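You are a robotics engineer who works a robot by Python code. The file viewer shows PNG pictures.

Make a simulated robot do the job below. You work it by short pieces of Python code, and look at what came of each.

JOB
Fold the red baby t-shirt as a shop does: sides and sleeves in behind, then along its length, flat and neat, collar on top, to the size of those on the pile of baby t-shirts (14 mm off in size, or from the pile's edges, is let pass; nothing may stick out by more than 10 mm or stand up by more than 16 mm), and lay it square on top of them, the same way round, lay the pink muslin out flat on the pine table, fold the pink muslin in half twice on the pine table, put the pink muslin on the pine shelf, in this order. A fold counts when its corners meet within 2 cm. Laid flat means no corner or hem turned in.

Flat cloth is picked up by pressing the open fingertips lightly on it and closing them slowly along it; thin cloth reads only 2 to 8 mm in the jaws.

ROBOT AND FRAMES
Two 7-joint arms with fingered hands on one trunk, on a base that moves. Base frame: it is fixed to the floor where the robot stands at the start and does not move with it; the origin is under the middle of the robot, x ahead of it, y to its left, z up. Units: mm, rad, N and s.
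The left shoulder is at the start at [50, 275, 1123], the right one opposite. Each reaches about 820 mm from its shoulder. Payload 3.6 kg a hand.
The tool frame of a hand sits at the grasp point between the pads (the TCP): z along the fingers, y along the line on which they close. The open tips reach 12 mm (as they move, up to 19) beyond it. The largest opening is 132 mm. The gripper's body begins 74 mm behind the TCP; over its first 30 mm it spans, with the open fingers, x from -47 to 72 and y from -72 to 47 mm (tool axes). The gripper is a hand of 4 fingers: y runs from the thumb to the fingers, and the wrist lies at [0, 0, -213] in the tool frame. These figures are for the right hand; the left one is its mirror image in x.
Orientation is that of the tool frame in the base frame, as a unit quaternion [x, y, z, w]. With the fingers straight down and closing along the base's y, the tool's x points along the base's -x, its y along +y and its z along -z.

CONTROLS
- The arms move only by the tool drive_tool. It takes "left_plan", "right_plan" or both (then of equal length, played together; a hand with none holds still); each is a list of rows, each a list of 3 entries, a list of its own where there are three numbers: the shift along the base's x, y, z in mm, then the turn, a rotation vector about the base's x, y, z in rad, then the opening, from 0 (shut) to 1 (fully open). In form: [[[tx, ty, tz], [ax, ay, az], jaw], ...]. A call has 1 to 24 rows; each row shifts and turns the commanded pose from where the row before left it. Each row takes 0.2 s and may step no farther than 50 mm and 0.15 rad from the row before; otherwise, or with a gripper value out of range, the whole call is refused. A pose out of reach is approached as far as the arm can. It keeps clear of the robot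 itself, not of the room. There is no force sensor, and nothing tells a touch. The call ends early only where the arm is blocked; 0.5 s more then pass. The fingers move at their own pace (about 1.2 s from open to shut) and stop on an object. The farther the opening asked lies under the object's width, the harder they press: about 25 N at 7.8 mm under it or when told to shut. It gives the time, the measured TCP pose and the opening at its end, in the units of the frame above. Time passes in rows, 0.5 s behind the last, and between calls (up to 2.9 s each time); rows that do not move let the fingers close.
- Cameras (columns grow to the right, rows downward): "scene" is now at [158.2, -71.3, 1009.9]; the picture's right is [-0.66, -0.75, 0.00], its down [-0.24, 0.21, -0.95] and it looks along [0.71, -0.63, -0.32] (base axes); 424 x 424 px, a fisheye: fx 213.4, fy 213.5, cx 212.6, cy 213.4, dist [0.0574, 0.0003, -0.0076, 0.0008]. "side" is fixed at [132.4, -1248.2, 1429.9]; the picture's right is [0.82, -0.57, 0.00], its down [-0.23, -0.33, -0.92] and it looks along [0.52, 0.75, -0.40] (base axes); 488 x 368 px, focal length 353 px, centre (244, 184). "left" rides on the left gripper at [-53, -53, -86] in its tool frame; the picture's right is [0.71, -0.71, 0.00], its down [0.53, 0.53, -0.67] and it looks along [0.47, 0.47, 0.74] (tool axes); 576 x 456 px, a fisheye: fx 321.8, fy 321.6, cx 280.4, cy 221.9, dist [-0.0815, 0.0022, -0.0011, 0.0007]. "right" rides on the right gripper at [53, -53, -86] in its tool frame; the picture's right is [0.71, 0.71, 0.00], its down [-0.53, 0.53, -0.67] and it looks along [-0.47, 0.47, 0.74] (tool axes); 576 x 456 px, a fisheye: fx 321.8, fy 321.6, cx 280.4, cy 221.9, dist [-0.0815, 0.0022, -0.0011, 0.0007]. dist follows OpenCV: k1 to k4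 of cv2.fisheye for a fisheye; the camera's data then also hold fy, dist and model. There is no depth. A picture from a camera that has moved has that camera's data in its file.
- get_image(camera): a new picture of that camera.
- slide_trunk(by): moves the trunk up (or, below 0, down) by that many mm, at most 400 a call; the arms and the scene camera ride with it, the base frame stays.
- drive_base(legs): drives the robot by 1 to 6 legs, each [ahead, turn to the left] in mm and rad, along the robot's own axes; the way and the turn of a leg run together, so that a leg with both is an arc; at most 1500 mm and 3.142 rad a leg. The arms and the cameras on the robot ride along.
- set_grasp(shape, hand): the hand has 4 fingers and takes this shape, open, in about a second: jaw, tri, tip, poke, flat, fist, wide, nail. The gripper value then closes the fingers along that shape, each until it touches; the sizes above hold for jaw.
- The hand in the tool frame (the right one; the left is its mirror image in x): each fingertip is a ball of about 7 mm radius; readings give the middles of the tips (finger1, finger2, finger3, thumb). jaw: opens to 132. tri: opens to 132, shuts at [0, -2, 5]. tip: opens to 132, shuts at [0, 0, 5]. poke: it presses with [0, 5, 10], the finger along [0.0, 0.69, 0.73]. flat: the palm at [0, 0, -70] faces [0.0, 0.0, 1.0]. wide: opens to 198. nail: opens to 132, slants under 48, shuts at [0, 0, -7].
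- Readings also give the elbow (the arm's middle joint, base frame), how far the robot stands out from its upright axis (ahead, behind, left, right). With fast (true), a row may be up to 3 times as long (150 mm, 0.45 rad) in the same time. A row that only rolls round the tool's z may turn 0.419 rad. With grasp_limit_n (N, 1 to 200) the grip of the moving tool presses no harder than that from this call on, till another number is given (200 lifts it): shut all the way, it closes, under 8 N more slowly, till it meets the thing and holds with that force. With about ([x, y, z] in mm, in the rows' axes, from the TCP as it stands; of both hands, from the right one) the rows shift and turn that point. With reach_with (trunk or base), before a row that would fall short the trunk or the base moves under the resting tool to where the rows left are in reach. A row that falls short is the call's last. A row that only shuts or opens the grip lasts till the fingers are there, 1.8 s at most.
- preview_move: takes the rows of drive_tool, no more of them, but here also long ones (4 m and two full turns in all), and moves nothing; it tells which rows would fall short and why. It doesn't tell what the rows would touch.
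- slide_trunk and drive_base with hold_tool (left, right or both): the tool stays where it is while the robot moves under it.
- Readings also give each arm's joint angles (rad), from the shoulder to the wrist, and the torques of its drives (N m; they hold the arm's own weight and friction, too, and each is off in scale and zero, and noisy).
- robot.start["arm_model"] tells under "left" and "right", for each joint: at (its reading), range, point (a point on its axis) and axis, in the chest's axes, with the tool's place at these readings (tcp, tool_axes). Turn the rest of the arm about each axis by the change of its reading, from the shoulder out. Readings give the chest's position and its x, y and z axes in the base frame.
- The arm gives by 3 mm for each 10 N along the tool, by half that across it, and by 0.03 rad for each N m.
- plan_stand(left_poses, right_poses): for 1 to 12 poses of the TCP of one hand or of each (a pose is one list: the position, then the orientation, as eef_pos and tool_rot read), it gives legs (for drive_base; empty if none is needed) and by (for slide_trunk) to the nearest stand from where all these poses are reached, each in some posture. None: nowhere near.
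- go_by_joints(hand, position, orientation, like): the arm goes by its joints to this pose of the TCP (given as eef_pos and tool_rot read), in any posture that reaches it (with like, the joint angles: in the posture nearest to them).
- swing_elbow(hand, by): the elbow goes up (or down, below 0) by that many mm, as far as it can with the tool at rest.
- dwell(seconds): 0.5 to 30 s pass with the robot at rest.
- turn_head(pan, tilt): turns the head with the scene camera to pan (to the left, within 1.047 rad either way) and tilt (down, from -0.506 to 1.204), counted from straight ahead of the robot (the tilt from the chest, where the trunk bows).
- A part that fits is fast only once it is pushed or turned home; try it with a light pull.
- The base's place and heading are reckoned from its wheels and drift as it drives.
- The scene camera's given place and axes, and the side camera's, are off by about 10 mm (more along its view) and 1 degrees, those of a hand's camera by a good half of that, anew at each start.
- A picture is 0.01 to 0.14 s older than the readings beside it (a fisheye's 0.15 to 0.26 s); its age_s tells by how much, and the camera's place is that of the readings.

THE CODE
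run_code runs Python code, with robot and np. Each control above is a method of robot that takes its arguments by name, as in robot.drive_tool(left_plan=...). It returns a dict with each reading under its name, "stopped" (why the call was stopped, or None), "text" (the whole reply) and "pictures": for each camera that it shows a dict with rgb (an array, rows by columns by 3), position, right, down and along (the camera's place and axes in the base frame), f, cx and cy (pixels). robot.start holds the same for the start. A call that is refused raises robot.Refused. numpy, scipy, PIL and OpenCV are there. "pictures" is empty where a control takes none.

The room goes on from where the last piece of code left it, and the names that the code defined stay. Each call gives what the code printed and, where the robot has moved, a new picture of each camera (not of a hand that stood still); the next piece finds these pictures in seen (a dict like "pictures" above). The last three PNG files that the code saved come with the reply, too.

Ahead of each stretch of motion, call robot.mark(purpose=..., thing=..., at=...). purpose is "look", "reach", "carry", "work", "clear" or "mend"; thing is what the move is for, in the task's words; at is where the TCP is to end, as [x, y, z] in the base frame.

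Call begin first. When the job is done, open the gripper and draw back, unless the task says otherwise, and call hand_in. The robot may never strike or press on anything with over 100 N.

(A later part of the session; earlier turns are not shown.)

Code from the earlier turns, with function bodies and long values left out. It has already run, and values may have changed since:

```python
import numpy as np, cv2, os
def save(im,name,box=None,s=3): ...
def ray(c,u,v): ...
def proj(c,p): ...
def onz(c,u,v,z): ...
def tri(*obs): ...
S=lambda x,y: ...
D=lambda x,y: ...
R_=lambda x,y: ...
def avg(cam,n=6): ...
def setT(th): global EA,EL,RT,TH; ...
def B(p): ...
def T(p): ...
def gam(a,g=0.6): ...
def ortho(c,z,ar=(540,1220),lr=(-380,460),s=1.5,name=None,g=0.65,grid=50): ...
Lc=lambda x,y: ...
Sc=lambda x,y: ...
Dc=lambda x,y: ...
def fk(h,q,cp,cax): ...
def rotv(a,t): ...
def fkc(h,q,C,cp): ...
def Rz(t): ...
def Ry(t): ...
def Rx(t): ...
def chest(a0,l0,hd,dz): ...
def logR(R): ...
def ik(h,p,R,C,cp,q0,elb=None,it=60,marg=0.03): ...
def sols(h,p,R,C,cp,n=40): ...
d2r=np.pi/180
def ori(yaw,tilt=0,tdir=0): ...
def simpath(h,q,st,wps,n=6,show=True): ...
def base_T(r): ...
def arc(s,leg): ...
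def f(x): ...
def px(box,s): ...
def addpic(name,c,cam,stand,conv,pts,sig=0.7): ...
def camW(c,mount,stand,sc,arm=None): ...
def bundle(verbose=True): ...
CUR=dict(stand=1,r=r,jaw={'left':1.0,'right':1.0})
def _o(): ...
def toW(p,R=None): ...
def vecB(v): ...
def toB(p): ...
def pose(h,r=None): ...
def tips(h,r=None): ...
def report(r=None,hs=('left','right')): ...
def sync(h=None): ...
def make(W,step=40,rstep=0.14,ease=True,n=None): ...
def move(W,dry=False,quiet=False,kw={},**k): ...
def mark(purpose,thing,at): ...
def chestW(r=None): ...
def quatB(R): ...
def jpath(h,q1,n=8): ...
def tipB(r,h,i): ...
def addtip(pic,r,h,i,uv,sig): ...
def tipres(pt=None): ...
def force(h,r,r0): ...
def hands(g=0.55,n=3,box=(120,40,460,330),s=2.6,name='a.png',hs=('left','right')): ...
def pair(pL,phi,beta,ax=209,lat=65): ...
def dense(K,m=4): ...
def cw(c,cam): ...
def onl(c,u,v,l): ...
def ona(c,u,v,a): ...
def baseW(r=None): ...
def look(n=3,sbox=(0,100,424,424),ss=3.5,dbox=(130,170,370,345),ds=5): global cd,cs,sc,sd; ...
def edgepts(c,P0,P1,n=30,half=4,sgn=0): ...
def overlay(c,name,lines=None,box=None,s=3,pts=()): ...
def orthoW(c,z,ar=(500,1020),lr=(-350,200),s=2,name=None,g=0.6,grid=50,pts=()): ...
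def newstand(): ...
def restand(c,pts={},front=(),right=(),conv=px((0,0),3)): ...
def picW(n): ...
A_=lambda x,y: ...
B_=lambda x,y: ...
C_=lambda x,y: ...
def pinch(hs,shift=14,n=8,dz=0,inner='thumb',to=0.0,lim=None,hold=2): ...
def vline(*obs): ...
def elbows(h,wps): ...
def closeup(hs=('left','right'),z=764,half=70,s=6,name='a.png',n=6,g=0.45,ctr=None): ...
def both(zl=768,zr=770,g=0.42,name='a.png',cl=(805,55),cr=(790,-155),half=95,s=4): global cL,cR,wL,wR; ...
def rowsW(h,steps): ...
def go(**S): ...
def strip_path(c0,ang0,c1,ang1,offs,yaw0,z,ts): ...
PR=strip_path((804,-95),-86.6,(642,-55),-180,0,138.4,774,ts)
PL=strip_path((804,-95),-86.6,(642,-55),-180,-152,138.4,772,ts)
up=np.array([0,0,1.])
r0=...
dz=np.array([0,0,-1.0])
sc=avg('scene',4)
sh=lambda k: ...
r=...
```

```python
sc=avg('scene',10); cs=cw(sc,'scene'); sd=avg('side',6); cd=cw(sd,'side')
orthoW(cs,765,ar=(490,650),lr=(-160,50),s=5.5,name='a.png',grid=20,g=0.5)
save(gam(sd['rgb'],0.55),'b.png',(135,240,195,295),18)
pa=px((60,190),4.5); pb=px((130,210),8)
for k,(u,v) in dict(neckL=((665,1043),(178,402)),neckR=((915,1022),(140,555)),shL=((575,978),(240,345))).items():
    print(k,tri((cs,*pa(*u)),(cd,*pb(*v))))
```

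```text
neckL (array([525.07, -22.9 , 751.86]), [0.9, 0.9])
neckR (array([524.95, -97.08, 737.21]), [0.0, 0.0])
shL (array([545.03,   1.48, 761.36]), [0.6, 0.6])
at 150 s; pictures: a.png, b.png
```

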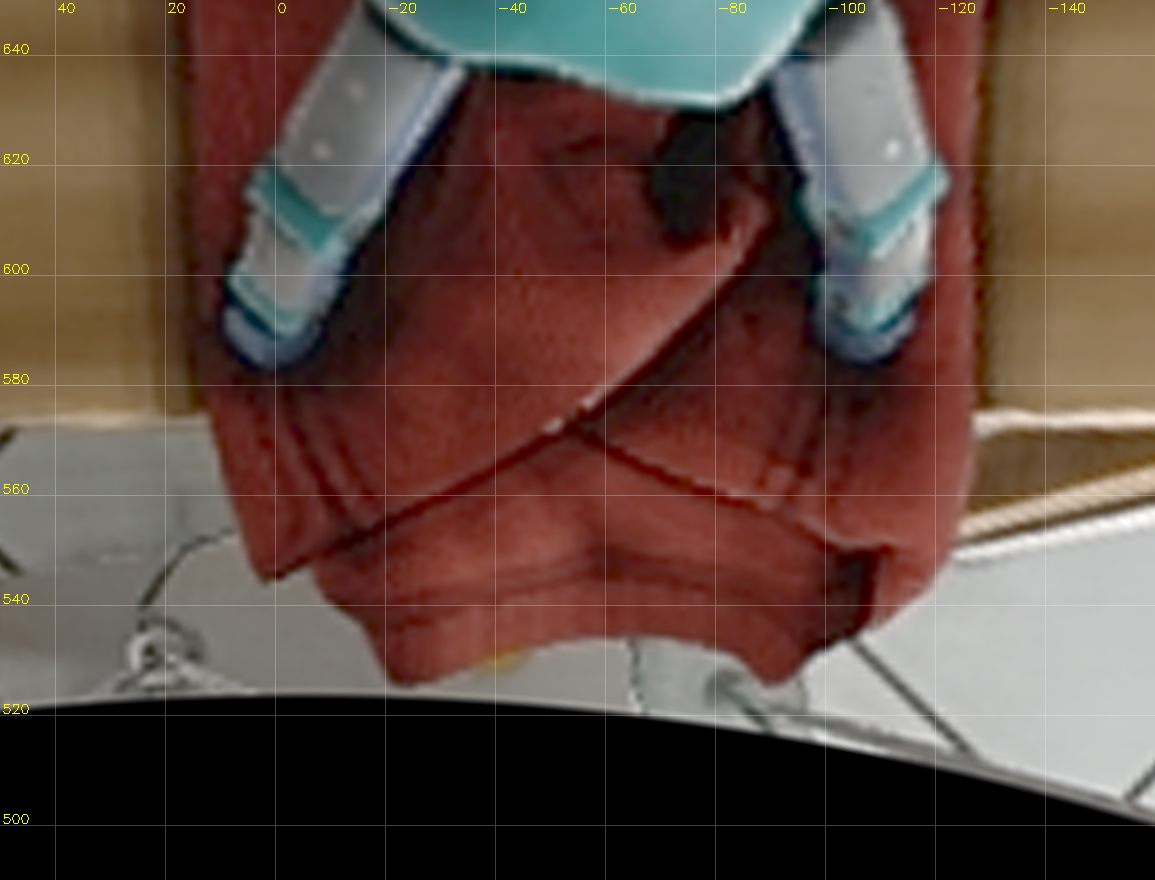

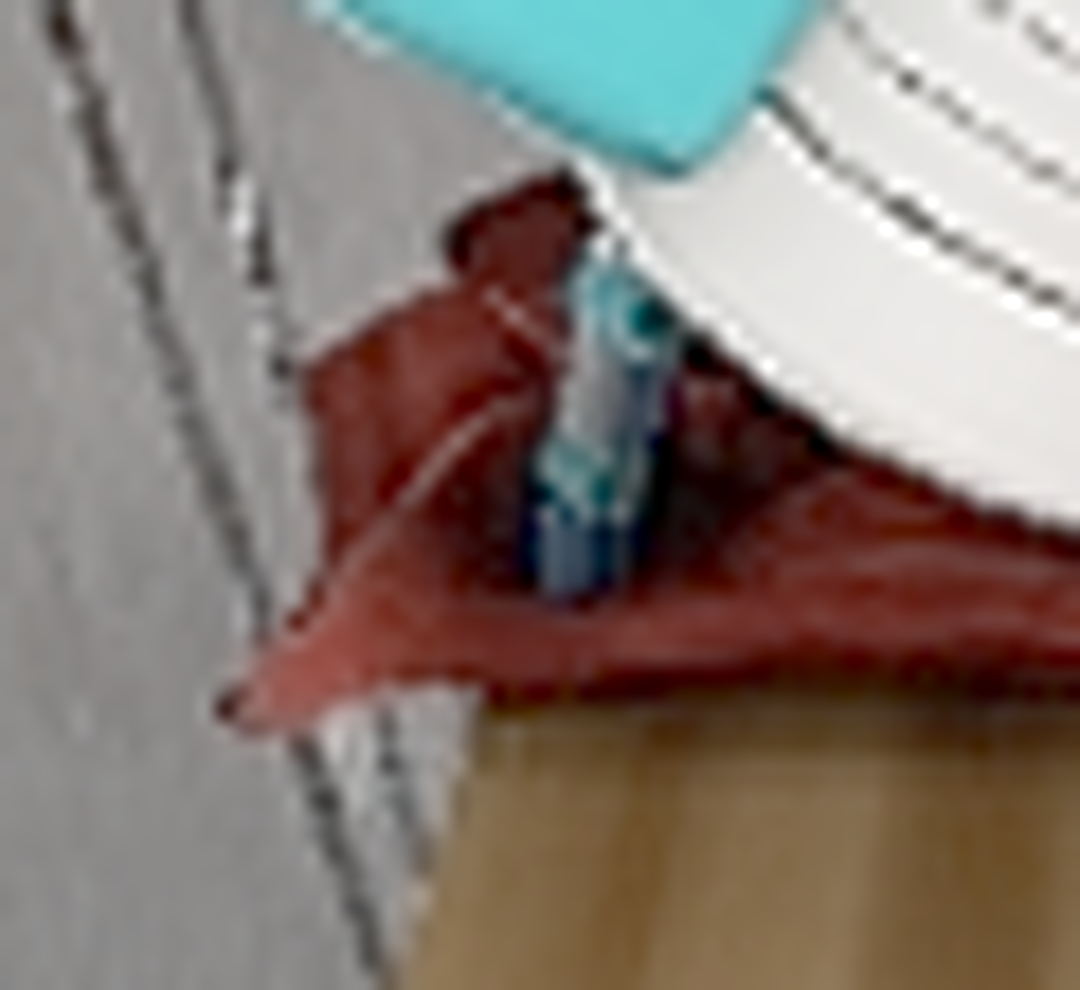

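```python
def oj(h,pitch,v,yaw=45):
    "jaw rolled 45: fingers point ahead (+a), pitch below level, V angle toward the other hand"
    s=1 if h=='left' else -1
    return Ry((pitch)*d2r)@Rz(-s*v*d2r)@ori(yaw,90,0)
for p in (20,90): print(oj('left',p,14)[:,2].round(2),oj('right',p,14)[:,2].round(2), (oj('left',p,14)@[-53,-53,-86]).round(),(oj('right',p,14)@[53,-53,-86]).round())
qL=np.array(CUR['r']['left_joint angles']); qR=np.array(CUR['r']['right_joint angles'])
C,cp=chestW(); x,R,pts,axs=fkc('left',qL,C,cp); print(pts.round(), np.linalg.norm(pts[3]-pts[1]),np.linalg.norm(pts[5]-pts[3]), cp)
for st in ((235,-60,0,90),(235,-60,0,140)):
  print(st)
  for h,q,l in (('left',qL,-6),('right',qR,-108)):
    wp=[((600,l+(40 if h=='left' else -40),860),oj(h,70,14)),((510,l+(20 if h=='left' else -20),780),oj(h,30,14)),((563,l,762),oj(h,20,14)),((620,l,850),oj(h,50,14)),((700,l,870),oj(h,70,14)),((815,l,790),oj(h,85,14))]
    simpath(h,q,st,wp)
```

```text
[ 0.91 -0.24 -0.33] [ 0.91  0.24 -0.33] [-53.  21.  99.] [-61. -94.  22.]
[-0.   -0.24 -0.97] [-0.    0.24 -0.97] [75. 21. 83.] [  0. -94.  65.]
[[ 358.  178. 1189.]
 [ 367.  244. 1202.]
 [ 453.  230. 1169.]
 [ 650.  172. 1088.]
 [ 714.  109. 1053.]
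 [ 799.  -55.  989.]
 [ 800.  -55.  934.]] 313.3409727721658 289.55449822763734 [ 373.73  -37.32 1187.4 ]
(235, -60, 0, 90)
l [600.  34. 860.] err 0 elb [ 555.  361. 1142.] maxl 361 wr [ 529.   86. 1056.] d 315 [ 1.27  0.8  -1.61  2.24 -2.41  1.15  1.08]
l [510.  14. 780.] err 79 elb [ 532.   64. 1092.] maxl 354 wr [325.  55. 890.] d 357 [ 1.47 -0.25 -2.54  2.07 -2.83  1.91  2.33]
l [563.  -6. 762.] err 58 elb [ 524.   63. 1078.] maxl 63 wr [355.  16. 848.] d 416 [ 1.41 -0.27 -2.54  1.82 -2.83  1.87  2.26]
l [620.  -6. 850.] err 30 elb [ 568.  105. 1281.] maxl 105 wr [ 486.   46. 1010.] d 335 [ 2.01  0.1  -2.43  2.16 -2.83  1.06  2.31]
l [700.  -6. 870.] err 0 elb [ 560.  133. 1333.] maxl 137 wr [ 629.   46. 1066.] d 415 [ 2.14  0.23 -2.53  1.82 -2.69  0.19  2.18]
l [815.  -6. 790.] err 190 elb [ 581.  123. 1185.] maxl 127 wr [ 790.   11. 1017.] d 579 [ 1.71  0.06 -2.54  0.76 -2.83 -0.69  2.48]
r [ 600. -148.  860.] err 0 elb [ 535. -487. 1089.] maxl -419 wr [ 529. -200. 1056.] d 318 [ 1.07  0.76 -1.39  2.23 -2.42  1.3   2.49]
r [ 510. -128.  780.] err 304 elb [ 554. -319. 1046.] maxl -319 wr [ 328. -194.  914.] d 324 [ 1.2   0.17 -2.33  2.2  -2.83  1.93  2.97]
r [ 563. -108.  762.] err 316 elb [ 552. -290. 1049.] maxl -290 wr [ 361. -174.  865.] d 382 [ 1.24  0.08 -2.39  1.97 -2.83  1.88  2.97]
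r [ 620. -108.  850.] err 293 elb [ 581. -404. 1134.] maxl -314 wr [ 486. -160. 1010.] d 332 [ 1.36  0.54 -1.84  2.17 -2.83  1.34  2.97]
r [ 700. -108.  870.] err 0 elb [ 588. -411. 1205.] maxl -410 wr [ 629. -160. 1066.] d 413 [ 1.56  0.63 -1.77  1.83 -2.11  0.85  2.52]
r [ 815. -108.  790.] err 0 elb [ 582. -316. 1114.] maxl -316 wr [ 797. -160.  998.] d 582 [ 1.37  0.26 -1.63  0.73 -1.33  0.92  1.43]
(235, -60, 0, 140)
l [600.  34. 860.] err 0 elb [ 549.  355. 1161.] maxl 355 wr [ 529.   86. 1056.] d 341 [ 1.19  0.74 -1.67  2.14 -2.53  1.09  1.08]
l [510.  14. 780.] err 81 elb [ 517.   69. 1108.] maxl 350 wr [317.  29. 903.] d 399 [ 1.33 -0.27 -2.54  1.89 -2.83  1.84  2.31]
l [563.  -6. 762.] err 99 elb [ 507.   73. 1090.] maxl 73 wr [350.  -7. 860.] d 456 [ 1.26 -0.28 -2.54  1.62 -2.83  1.79  2.23]
l [620.  -6. 850.] err 73 elb [ 566.   83. 1286.] maxl 83 wr [ 486.   46. 1010.] d 366 [ 1.91 -0.02 -2.52  2.03 -2.83  1.07  2.4 ]
l [700.  -6. 870.] err 20 elb [ 577.  138. 1336.] maxl 143 wr [ 629.   46. 1066.] d 434 [ 1.99  0.2  -2.52  1.73 -2.7   0.26  2.12]
l [815.  -6. 790.] err 221 elb [ 568.  125. 1163.] maxl 132 wr [ 799.   25. 1019.] d 599 [ 1.49 -0.01 -2.54  0.43 -2.83 -0.8   2.5 ]
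r [ 600. -148.  860.] err 0 elb [ 525. -483. 1115.] maxl -419 wr [ 529. -200. 1056.] d 344 [ 1.    0.72 -1.47  2.13 -2.53  1.21  2.48]
r [ 510. -128.  780.] err 328 elb [ 540. -318. 1073.] maxl -318 wr [ 327. -195.  920.] d 362 [ 1.13  0.14 -2.39  2.05 -2.83  1.83  2.97]
r [ 563. -108.  762.] err 334 elb [ 534. -286. 1072.] maxl -286 wr [ 360. -175.  869.] d 421 [ 1.15  0.04 -2.45  1.79 -2.83  1.78  2.97]
r [ 620. -108.  850.] err 316 elb [ 573. -398. 1150.] maxl -309 wr [ 485. -160. 1011.] d 361 [ 1.27  0.49 -1.9   2.05 -2.83  1.29  2.97]
r [ 700. -108.  870.] err 12 elb [ 590. -394. 1232.] maxl -394 wr [ 629. -160. 1066.] d 432 [ 1.52  0.56 -1.87  1.74 -2.2   0.76  2.59]
r [ 815. -108.  790.] err 0 elb [ 560. -267. 1125.] maxl -267 wr [ 797. -160.  998.] d 601 [ 1.28  0.06 -1.64  0.36 -1.22  0.91  1.2 ]
at 150 s; pictures: none, as the robot has not moved
```

```python
def swivel(h,p,R,st,n=60):
    C,cp=chest(*st); out=sols(h,p,R,C,cp,n=n); seenk=set()
    for e,q in out:
        k=(tuple((e/45).round()),q[5]>0)
        if k in seenk: continue
        seenk.add(k); print('  ',h[0],'elb',e.round(),q.round(2))
for st in ((235,-60,0,90),(150,-60,0,90)):
  for pitch in (20,35):
    print(st,pitch); swivel('left',(563,-6,762),oj('left',pitch,14),st)
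```

```text
(235, -60, 0, 90) 20
   l elb [225. 293. 885.] [-0.11  0.31 -1.06  1.84 -1.16 -0.81 -2.49]
   l elb [200. 276. 886.] [-0.19  0.25 -0.97  1.83  1.95  0.71  0.59]
   l elb [199. 276. 886.] [-0.2   0.25 -0.97  1.83 -1.19 -0.7  -2.55]
   l elb [267. 312. 888.] [ 0.03  0.38 -1.2   1.84 -1.11 -0.97 -2.39]
   l elb [317. 324. 897.] [ 0.19  0.43 -1.37  1.84 -1.04 -1.14 -2.29]
   l elb [319. 324. 897.] [ 0.2   0.43 -1.38  1.84  2.11  1.15  0.86]
   l elb [143. 217. 898.] [-0.4   0.06 -0.75  1.82 -1.23 -0.42 -2.75]
   l elb [132. 201. 903.] [-0.45  0.01 -0.7   1.82 -1.21 -0.35 -2.82]
   l elb [125. 186. 908.] [-0.49 -0.04 -0.66  1.82  1.95  0.28  0.24]
   l elb [362. 326. 908.] [ 0.34  0.45 -1.53  1.85 -0.96 -1.28 -2.19]
   l elb [400. 320. 922.] [ 0.48  0.44 -1.67  1.85 -0.89 -1.4  -2.1 ]
   l elb [110. 145. 923.] [-0.58 -0.17 -0.56  1.81 -0.9  -0.13  2.97]
   l elb [105. 112. 938.] [-0.65 -0.28 -0.48  1.81 -2.83  0.08 -1.48]
   l elb [105. 104. 942.] [-0.66 -0.31 -0.47  1.81  0.61 -0.1   1.33]
   l elb [450. 300. 945.] [ 0.67  0.4  -1.87  1.84 -0.76 -1.57 -1.95]
   l elb [472. 286. 957.] [ 0.76  0.37 -1.96  1.84 -0.69 -1.64 -1.87]
   l elb [499. 260. 976.] [ 0.88  0.31 -2.09  1.84 -0.57 -1.73 -1.74]
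   l elb [ 525.  221. 1002.] [ 1.03  0.2  -2.24  1.83 -0.41 -1.82 -1.56]
   l elb [ 540.  120. 1053.] [ 1.29 -0.09 -2.52  1.82  0.02 -1.9  -1.12]
(235, -60, 0, 90) 35
   l elb [207. 269. 883.] [-0.18  0.22 -0.91  1.98 -0.67 -0.88 -2.97]
   l elb [245. 295. 884.] [-0.05  0.31 -1.03  1.98  2.47  0.98  0.34]
   l elb [246. 296. 884.] [-0.05  0.32 -1.03  1.98 -0.67 -0.99 -2.8 ]
   l elb [259. 303. 886.] [-0.01  0.34 -1.07  1.99  2.47  1.02  0.39]
   l elb [182. 245. 886.] [-0.26  0.15 -0.83  1.98  2.5   0.8   0.03]
   l elb [154. 210. 894.] [-0.37  0.03 -0.73  1.97 -0.59 -0.7   2.97]
   l elb [145. 196. 898.] [-0.41 -0.01 -0.7   1.97  2.58  0.67 -0.25]
   l elb [123. 147. 916.] [-0.53 -0.17 -0.6   1.96 -0.42 -0.56  2.57]
   l elb [118. 128. 925.] [-0.57 -0.23 -0.56  1.96 -0.35 -0.53  2.43]
   l elb [116. 121. 928.] [-0.58 -0.25 -0.55  1.96  2.82  0.53 -0.76]
   l elb [114. 107. 935.] [-0.62 -0.3  -0.53  1.96 -0.25 -0.51  2.26]
   l elb [430. 327. 941.] [ 0.58  0.49 -1.63  1.99 -0.52 -1.41 -2.15]
   l elb [490. 301. 979.] [ 0.82  0.44 -1.86  1.99 -0.39 -1.53 -1.9 ]
   l elb [ 522.  274. 1005.] [ 0.97  0.38 -2.01  1.99 -0.3  -1.59 -1.73]
   l elb [ 531.  263. 1014.] [ 1.02  0.35 -2.05  1.99 -0.27 -1.61 -1.67]
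(150, -60, 0, 90) 20
   l elb [173. 256. 877.] [-0.03  0.18 -0.83  1.7  -0.99 -0.63 -2.67]
   l elb [203. 280. 882.] [ 0.07  0.26 -0.95  1.71 -0.97 -0.75 -2.54]
   l elb [227. 294. 887.] [ 0.15  0.32 -1.05  1.71  2.19  0.84  0.68]
   l elb [108. 164. 888.] [-0.27 -0.14 -0.5   1.69 -0.75 -0.28  2.97]
   l elb [236. 298. 890.] [ 0.18  0.33 -1.08  1.71 -0.94 -0.87 -2.43]
   l elb [ 99. 134. 898.] [-0.32 -0.24 -0.42  1.68 -0.44 -0.21  2.55]
   l elb [312. 317. 919.] [ 0.44  0.43 -1.38  1.72 -0.83 -1.11 -2.19]
   l elb [314. 317. 920.] [ 0.45  0.43 -1.39  1.72  2.31  1.12  0.96]
   l elb [378. 308. 957.] [ 0.7   0.44 -1.67  1.72 -0.7  -1.32 -1.97]
   l elb [385. 305. 961.] [ 0.73  0.44 -1.71  1.72 -0.68 -1.34 -1.95]
   l elb [398. 299. 971.] [ 0.78  0.43 -1.77  1.71 -0.64 -1.37 -1.89]
   l elb [413. 290. 983.] [ 0.85  0.41 -1.85  1.71 -0.59 -1.42 -1.83]
   l elb [ 456.  244. 1025.] [ 1.08  0.3  -2.12  1.71 -0.4  -1.56 -1.58]
   l elb [ 478.  157. 1077.] [ 1.34  0.06 -2.44  1.7  -0.07 -1.65 -1.19]
(150, -60, 0, 90) 35
   l elb [155. 212. 876.] [-0.1   0.02 -0.64  1.82 -0.44 -0.77  2.97]
   l elb [188. 252. 877.] [ 0.02  0.16 -0.77  1.82  2.67  0.85  0.07]
   l elb [147. 201. 877.] [-0.12 -0.02 -0.61  1.82  2.72  0.75 -0.24]
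   l elb [205. 267. 879.] [ 0.07  0.21 -0.84  1.83 -0.48 -0.89 -2.97]
   l elb [135. 179. 881.] [-0.17 -0.09 -0.55  1.81 -0.39 -0.71  2.78]
   l elb [118. 137. 893.] [-0.25 -0.23 -0.45  1.81 -0.31 -0.65  2.51]
   l elb [251. 299. 893.] [ 0.22  0.34 -1.    1.83 -0.47 -0.99 -2.74]
   l elb [109.  99. 909.] [-0.32 -0.37 -0.35  1.8  -0.21 -0.61  2.25]
   l elb [294. 317. 911.] [ 0.37  0.42 -1.16  1.84  2.69  1.07  0.6 ]
   l elb [294. 317. 911.] [ 0.37  0.42 -1.16  1.84 -0.45 -1.07 -2.54]
   l elb [340. 325. 937.] [ 0.53  0.47 -1.35  1.84 -0.41 -1.16 -2.34]
   l elb [351. 326. 945.] [ 0.58  0.48 -1.39  1.84  2.74  1.18  0.85]
   l elb [391. 321. 974.] [ 0.74  0.5  -1.57  1.84 -0.34 -1.24 -2.11]
   l elb [394. 320. 976.] [ 0.76  0.5  -1.59  1.84  2.8   1.25  1.05]
   l elb [ 457.  282. 1037.] [ 1.07  0.44 -1.93  1.84 -0.21 -1.35 -1.74]
   l elb [ 482.  244. 1073.] [ 1.24  0.35 -2.11  1.83 -0.11 -1.38 -1.52]
   l elb [ 495.  195. 1108.] [ 1.4   0.22 -2.3   1.83  0.   -1.39 -1.28]
at 150 s; pictures: none, as the robot has not moved
```

```python
YW={'left':135,'right':45}
def og(h,pitch,v=14): return oj(h,pitch,v,YW[h])
st=(225,-58,0,90); C,cp=chest(*st); QG={}
for h,l,s in (('left',-6,1),('right',-108,-1)):
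    so=[(e,q) for e,q in sols(h,(563,l,762),og(h,22),C,cp,n=80) if q[5]<0]
    e,q=min(so,key=lambda o:abs(o[0][0]-340)); QG[h]=q; print(h,e.round(),q)
    simpath(h,q,st,[((505,l+s*15,770),og(h,22))])
    simpath(h,q,st,[((563,l,762),og(h,22)),((590,l,825),og(h,40)),((640,l,865),og(h,55)),((700,l,875),og(h,68)),((770,l,840),og(h,80)),((812,l,790),og(h,85))])
```

```text
left [338. 327. 904.] [ 0.29  0.44 -1.43  1.85 -0.93 -1.2  -0.69]
l [505.   9. 770.] err 0 elb [303. 345. 903.] maxl 345 wr [312.  61. 848.] d 382 [ 0.19  0.49 -1.51  1.97 -1.05 -1.28 -0.7 ]
l [563.  -6. 762.] err 0 elb [338. 327. 904.] maxl 327 wr [370.  46. 840.] d 408 [ 0.29  0.44 -1.43  1.85 -0.93 -1.2  -0.69]
l [590.  -6. 825.] err 0 elb [388. 330. 924.] maxl 333 wr [430.  46. 959.] d 337 [ 0.43  0.47 -1.23  2.15 -0.3  -1.39 -1.01]
l [640.  -6. 865.] err 0 elb [448. 315. 955.] maxl 328 wr [ 520.   46. 1036.] d 349 [ 0.62  0.44 -0.97  2.1   0.25 -1.53 -1.14]
l [700.  -6. 875.] err 0 elb [492. 292. 988.] maxl 312 wr [ 622.   46. 1068.] d 416 [ 0.79  0.39 -0.8   1.81  0.62 -1.54 -1.28]
l [770.  -6. 840.] err 0 elb [ 527.  247. 1019.] maxl 287 wr [ 734.   46. 1045.] d 519 [ 0.95  0.28 -0.74  1.26  0.85 -1.43 -1.53]
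l [812.  -6. 790.] err 0 elb [ 544.  183. 1050.] maxl 240 wr [794.  46. 998.] d 587 [ 1.1   0.11 -0.71  0.65  0.94 -1.26 -1.83]
right [ 349. -441.  906.] [ 0.33  0.44 -1.47  1.85 -0.91 -1.24 -0.67]
r [ 505. -123.  770.] err 0 elb [ 315. -459.  905.] maxl -444 wr [ 312. -175.  848.] d 383 [ 0.23  0.49 -1.55  1.96 -1.03 -1.32 -0.68]
r [ 563. -108.  762.] err 0 elb [ 349. -441.  906.] maxl -441 wr [ 370. -160.  840.] d 408 [ 0.33  0.44 -1.47  1.85 -0.91 -1.24 -0.67]
r [ 590. -108.  825.] err 0 elb [ 398. -446.  929.] maxl -444 wr [ 430. -160.  959.] d 338 [ 0.47  0.47 -1.26  2.15 -0.29 -1.41 -0.97]
r [ 640. -108.  865.] err 0 elb [ 456. -432.  962.] maxl -432 wr [ 520. -160. 1036.] d 349 [ 0.66  0.45 -1.    2.1   0.26 -1.52 -1.1 ]
r [ 700. -108.  875.] err 0 elb [ 498. -411.  995.] maxl -411 wr [ 622. -160. 1068.] d 417 [ 0.81  0.41 -0.84  1.81  0.64 -1.52 -1.25]
r [ 770. -108.  840.] err 0 elb [ 530. -364. 1024.] maxl -364 wr [ 734. -160. 1045.] d 520 [ 0.97  0.3  -0.78  1.26  0.87 -1.41 -1.52]
r [ 812. -108.  790.] err 0 elb [ 546. -298. 1053.] maxl -298 wr [ 794. -160.  998.] d 588 [ 1.12  0.12 -0.75  0.64  0.98 -1.24 -1.82]
at 150 s; pictures: none, as the robot has not moved
```

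```python
def jsim(h,q0,q1,st,n=8):
    C,cp=chest(*st)
    for t in np.linspace(0,1,n+1):
        x,R,pts,_=fkc(h,q0+(q1-q0)*t,C,cp); print(' %.2f'%t,'tcp',x.round(),'z',R[:,2].round(2),'wr',pts[5].round(),'elb',pts[3].round())
st0=(366.8,-37.4,0.16,90); C,cp=chest(*st)
WAIT={'left':[((800,-54,815),ori(45)),((790,110,870),ori(45))],'right':[((643,-54,815),ori(45)),((700,-200,870),ori(75))]}
for h,q,l in (('left',qL,70),('right',qR,-185)):
    qw=simpath(h,q,st0,WAIT[h])
    q1,e,pts=ik(h,np.array([500,l,810.]),og(h,25),C,cp,QG[h],elb=np.array([380,-58+(400 if h=='left' else -400),950.])); print(e,q1,pts[3].round())
    jsim(h,qw,q1,st)
```

```text
l [800. -54. 815.] err 0 elb [ 663.  188. 1110.] maxl 188 wr [ 800.  -54. 1030.] d 552 [ 1.4  -0.   -1.48  1.02 -1.75  1.31  0.38]
l [790. 110. 870.] err 0 elb [ 657.  358. 1153.] maxl 358 wr [ 790.  110. 1085.] d 457 [ 1.39  0.56 -1.45  1.62 -1.72  1.35  0.4 ]
4.4201309447447736e-13 [ 0.53  0.7  -1.83  2.24 -0.87 -1.58 -0.53] [395. 392. 962.]
 0.00 tcp [666.  20. 870.] z [-0. -0. -1.] wr [ 666.   20. 1085.] elb [ 575.  286. 1153.]
 0.12 tcp [606. -38. 834.] z [-0.14 -0.34 -0.93] wr [ 636.   35. 1034.] elb [ 564.  302. 1121.]
 0.25 tcp [554. -87. 831.] z [-0.21 -0.64 -0.74] wr [599.  50. 990.] elb [ 549.  316. 1091.]
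 0.38 tcp [ 521. -120.  848.] z [-0.16 -0.85 -0.49] wr [556.  64. 953.] elb [ 531.  331. 1063.]
 0.50 tcp [ 512. -130.  868.] z [ 0.02 -0.96 -0.26] wr [509.  78. 925.] elb [ 509.  345. 1036.]
 0.62 tcp [ 521. -114.  878.] z [ 0.29 -0.95 -0.13] wr [460.  90. 905.] elb [ 484.  358. 1013.]
 0.75 tcp [532. -72. 868.] z [ 0.57 -0.81 -0.12] wr [409. 102. 894.] elb [457. 370. 993.]
 0.88 tcp [529.  -8. 841.] z [ 0.79 -0.56 -0.23] wr [359. 113. 892.] elb [427. 381. 975.]
 1.00 tcp [500.  70. 810.] z [ 0.88 -0.24 -0.41] wr [311. 122. 898.] elb [395. 392. 962.]
r [643. -54. 815.] err 0 elb [ 726. -331. 1041.] maxl -331 wr [ 643.  -54. 1030.] d 356 [ 1.03  0.46 -1.41  2.07 -2.14  1.59  2.73]
r [ 700. -200.  870.] err 0 elb [ 709. -483. 1143.] maxl -357 wr [ 700. -200. 1085.] d 289 [ 1.1   1.05 -1.37  2.34 -1.94  1.41  1.96]
2.6322746996145087e-13 [ 0.53  0.69 -1.83  2.24 -0.87 -1.58 -0.54] [ 395. -507.  961.]
 0.00 tcp [ 528. -272.  870.] z [ 0.  0. -1.] wr [ 528. -271. 1085.] elb [ 491. -553. 1143.]
 0.12 tcp [ 466. -193.  855.] z [-0.22  0.35 -0.91] wr [ 513. -268. 1051.] elb [ 488. -549. 1118.]
 0.25 tcp [ 422. -124.  872.] z [-0.33  0.65 -0.68] wr [ 493. -264. 1019.] elb [ 481. -544. 1093.]
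 0.38 tcp [411. -72. 904.] z [-0.27  0.88 -0.4 ] wr [ 470. -260.  989.] elb [ 473. -539. 1068.]
 0.50 tcp [430. -45. 929.] z [-0.06  0.99 -0.16] wr [ 443. -256.  963.] elb [ 462. -534. 1044.]
 0.62 tcp [467. -44. 930.] z [ 0.25  0.97 -0.05] wr [ 413. -252.  941.] elb [ 448. -528. 1021.]
 0.75 tcp [502. -70. 904.] z [ 0.56  0.82 -0.08] wr [ 381. -247.  922.] elb [ 432. -521. 1000.]
 0.88 tcp [ 516. -120.  859.] z [ 0.79  0.57 -0.23] wr [ 346. -242.  908.] elb [ 415. -514.  979.]
 1.00 tcp [ 500. -185.  810.] z [ 0.88  0.24 -0.41] wr [ 311. -237.  898.] elb [ 395. -507.  961.]
at 150 s; pictures: none, as the robot has not moved
```

```python
WAIT={'left':[((797,-54,815),ori(45)),((830,75,915),ori(60))],'right':[((643,-54,815),ori(45)),((730,-230,905),ori(90))]}
PG={'left':np.array([520,35,835.]),'right':np.array([520,-215,835.])}; QP={}
for h,q in (('left',qL),('right',qR)):
    qw=simpath(h,q,st0,WAIT[h])
    q1,e,pts=ik(h,PG[h],og(h,25),C,cp,QG[h],elb=np.array([300,-58+(360 if h=='left' else -400),880.])); print(e,q1,pts[3].round()); QP[h]=q1
    jsim(h,qw,q1,st)
C,cp=chest(*st)
for h in PG:
    q1,e,pts=ik(h,PG[h],og(h,25),C,cp,QG[h],elb=np.array([280,-58+(360 if h=='left' else -400),880.])); print(e,q1,pts[3].round()); QP[h]=q1
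```

```text
l [797. -54. 815.] err 0 elb [ 664.  190. 1110.] maxl 190 wr [ 797.  -54. 1030.] d 549 [ 1.4   0.   -1.48  1.04 -1.76  1.31  0.39]
l [830.  75. 915.] err 0 elb [ 673.  315. 1170.] maxl 315 wr [ 830.   75. 1130.] d 496 [ 1.47  0.44 -1.37  1.41 -1.65  1.44  0.57]
3.2126545210830017e-13 [ 0.11  0.58 -1.32  2.26 -0.88 -1.25 -0.98] [281. 372. 913.]
 0.00 tcp [700. -21. 915.] z [ 0. -0. -1.] wr [ 700.  -21. 1130.] elb [ 584.  241. 1170.]
 0.12 tcp [639. -81. 868.] z [-0.15 -0.36 -0.92] wr [ 671.   -4. 1066.] elb [ 571.  263. 1119.]
 0.25 tcp [ 583. -132.  860.] z [-0.22 -0.67 -0.71] wr [ 631.   12. 1012.] elb [ 550.  284. 1071.]
 0.38 tcp [ 548. -164.  879.] z [-0.17 -0.89 -0.42] wr [585.  28. 970.] elb [ 520.  304. 1027.]
 0.50 tcp [ 539. -170.  905.] z [ 0.02 -0.99 -0.15] wr [534.  42. 938.] elb [482. 322. 989.]
 0.62 tcp [ 548. -149.  920.] z [ 0.31 -0.95  0.  ] wr [481.  55. 918.] elb [438. 338. 958.]
 0.75 tcp [ 560. -103.  911.] z [ 0.62 -0.79  0.  ] wr [428.  66. 910.] elb [389. 352. 934.]
 0.88 tcp [556. -38. 879.] z [ 0.83 -0.54 -0.15] wr [377.  77. 912.] elb [336. 364. 919.]
 1.00 tcp [520.  35. 835.] z [ 0.88 -0.24 -0.41] wr [331.  87. 923.] elb [281. 372. 913.]
r [643. -54. 815.] err 0 elb [ 726. -331. 1041.] maxl -331 wr [ 643.  -54. 1030.] d 356 [ 1.03  0.46 -1.41  2.07 -2.14  1.59  2.73]
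r [ 730. -230.  905.] err 0 elb [ 693. -510. 1182.] maxl -362 wr [ 730. -230. 1120.] d 294 [ 1.17  1.2  -1.33  2.32 -1.79  1.38  1.54]
4.30849736728721e-13 [ 0.05  0.81 -1.25  2.35 -0.88 -1.13 -0.88] [ 264. -547.  953.]
 0.00 tcp [ 553. -306.  905.] z [ 0.  0. -1.] wr [ 553. -306. 1120.] elb [ 472. -577. 1182.]
 0.12 tcp [ 500. -229.  883.] z [-0.17  0.35 -0.92] wr [ 537. -304. 1081.] elb [ 465. -577. 1145.]
 0.25 tcp [ 462. -160.  892.] z [-0.25  0.66 -0.71] wr [ 516. -301. 1045.] elb [ 453. -577. 1109.]
 0.38 tcp [ 450. -109.  919.] z [-0.19  0.88 -0.44] wr [ 491. -298. 1012.] elb [ 434. -575. 1074.]
 0.50 tcp [465. -83. 945.] z [ 0.01  0.98 -0.19] wr [ 462. -294.  985.] elb [ 409. -573. 1041.]
 0.62 tcp [496. -84. 953.] z [ 0.3   0.95 -0.04] wr [ 431. -289.  962.] elb [ 379. -569. 1012.]
 0.75 tcp [ 528. -111.  936.] z [ 0.6   0.8  -0.04] wr [ 398. -282.  944.] elb [ 345. -564.  987.]
 0.88 tcp [ 541. -158.  893.] z [ 0.82  0.55 -0.18] wr [ 365. -275.  931.] elb [ 306. -556.  967.]
 1.00 tcp [ 520. -215.  835.] z [ 0.88  0.24 -0.41] wr [ 331. -267.  923.] elb [ 264. -547.  953.]
6.600450677704921e-13 [ 0.03  0.56 -1.25  2.26 -0.89 -1.18 -1.04] [258. 367. 909.]
1.6095647813133102e-13 [-0.04  0.78 -1.16  2.35 -0.87 -1.06 -0.94] [ 240. -541.  948.]
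at 150 s; pictures: none, as the robot has not moved
```

```python
mark('work','red baby t-shirt',(642,-55,774))
r=go(left=[((-3,0,0.5),1),((-3,0,0.5),1),((0,0,0),1)],right=[((-3,0,0.5),1),((-3,0,0.5),1),((0,0,0),1)])
mark('reach','red baby t-shirt',(563,-108,762))
r=move({'left':[((795,-55,790),None,1),((798,-50,830),None,1),((830,75,915),ori(60),0.55)],
        'right':[((642,-55,792),None,1),((645,-62,835),None,1),((735,-262,905),ori(90),0.55)]},step=35)
look(4,sbox=(60,190,360,424),ss=4.5,dbox=(130,210,290,330),ds=8)
orthoW(cs,765,ar=(500,900),lr=(-180,70),s=3.2,name='c.png',grid=20,g=0.5)
```

```text
t 153.0 stopped None
left tcp [830.4  75.8 914.8] z [ 0.   -0.01 -1.  ] y [-0.87  0.5  -0.  ] w 74.1 elb [ 670.  316. 1171.] q [ 1.44  0.43 -1.38  1.41 -1.65  1.43  0.57]
    tips [[-0.1, 42.7, 6.6], [-0.2, -43.7, 5.4]] tq [13.63  3.41  5.14  0.   -0.02 -0.08  0.06]
right tcp [ 735.  -261.8  905.1] z [ 0. -0. -1.] y [-1.  0. -0.] w 73.8 elb [ 670. -536. 1189.] q [ 1.08  1.29 -1.3   2.33 -1.8   1.35  1.45]
    tips [[-0.4, 41.2, 5.0], [0.7, -46.1, 5.0]] tq [ 8.63  4.75  5.64  0.92 -0.05  0.22  0.04]
at 153 s; pictures: scene, right, left, side, a.png, b.png, c.png
```

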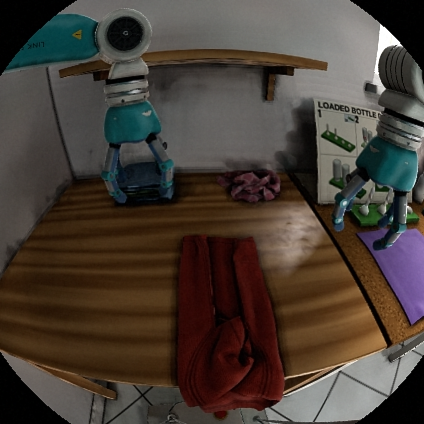

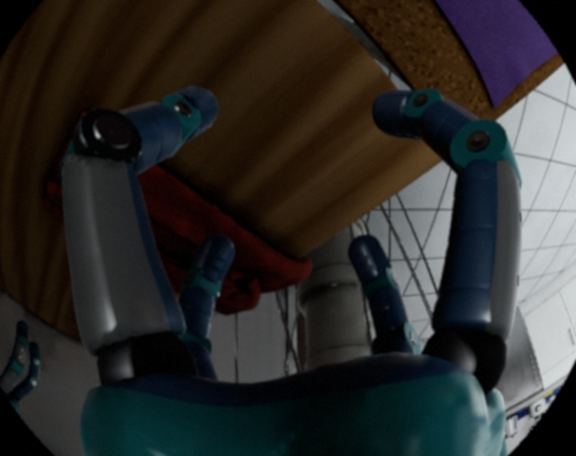

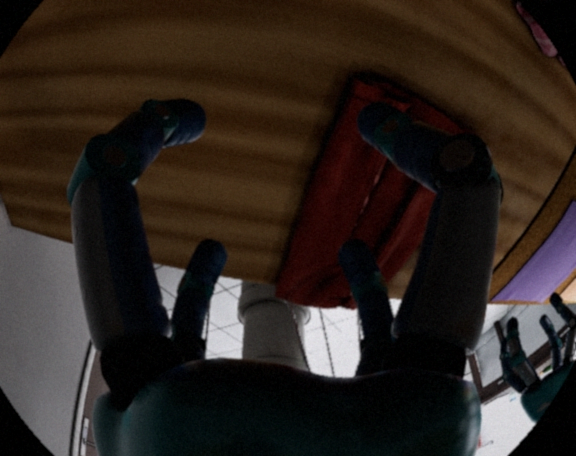

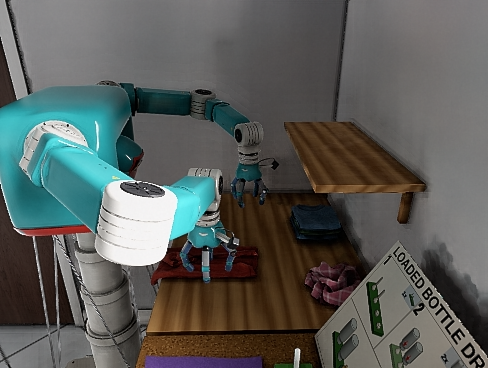

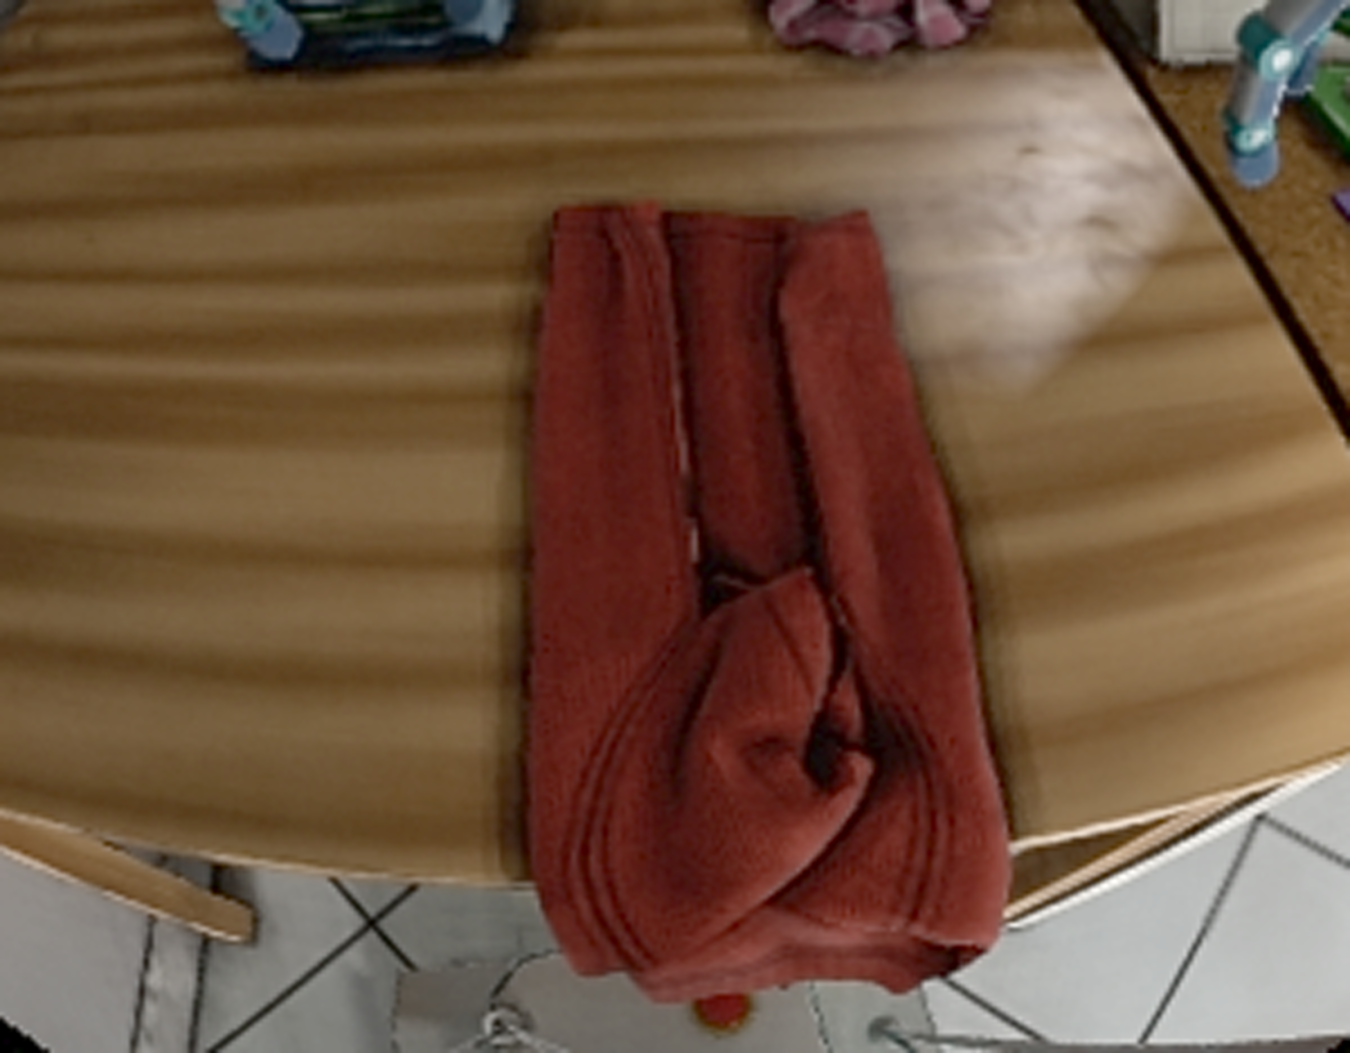

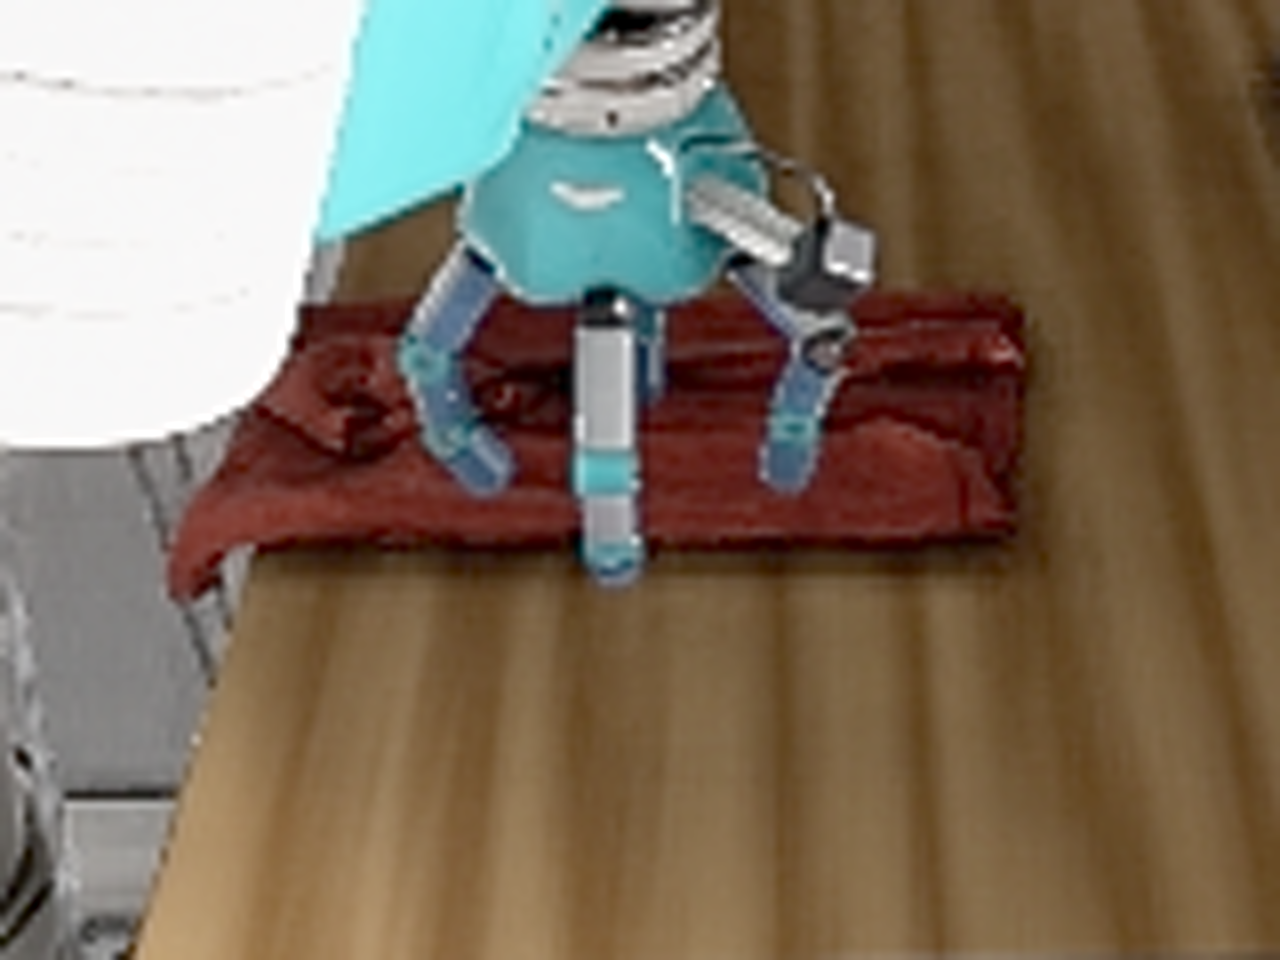

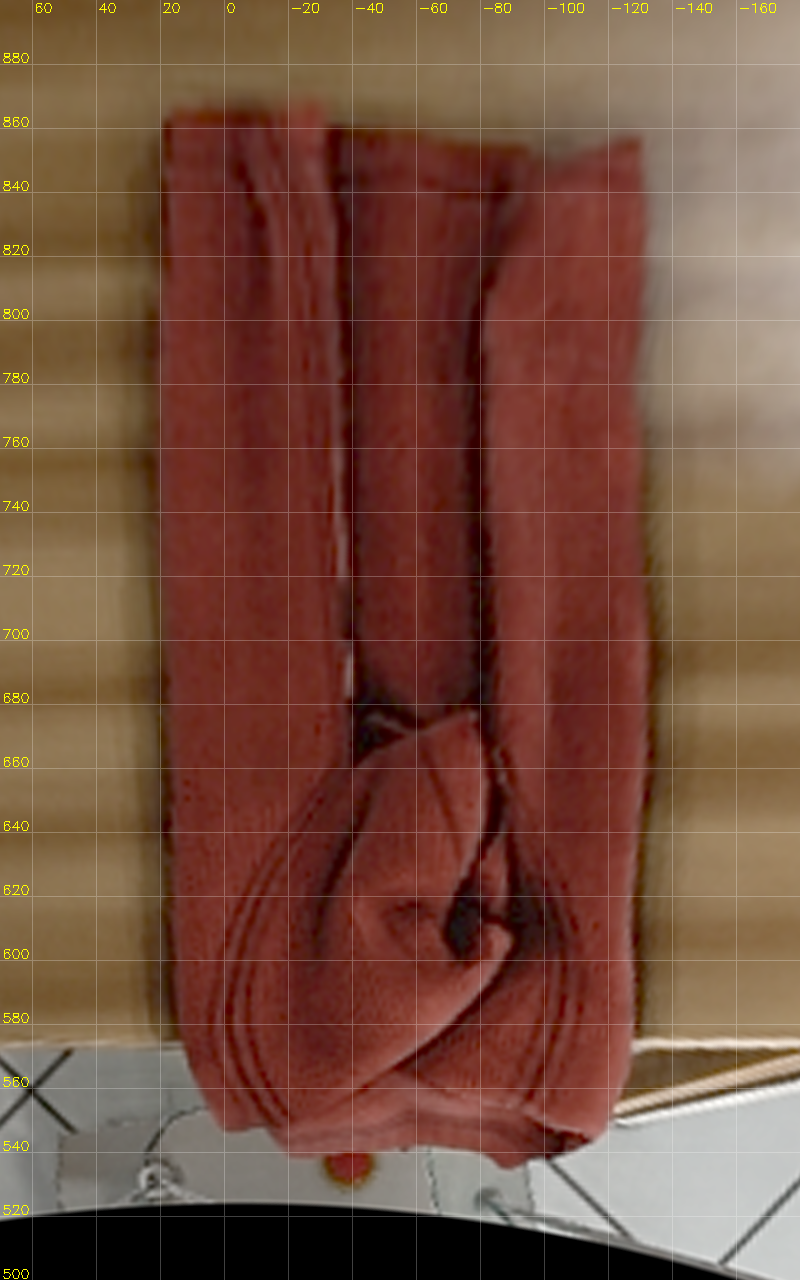

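```python
r=robot.drive_base(legs=[[-143,-0.16]]); CUR['r']=r; sync(); print(r['stopped'],baseW())
sc=avg('scene',8); cs=cw(sc,'scene'); overlay(cs,'a.png'); save(gam(sc['rgb'],0.6),'b.png',None,3)
```

```text
None [224.65 -43.04   0.  ]
at 155 s; pictures: scene, right, left, side, a.png, b.png
```

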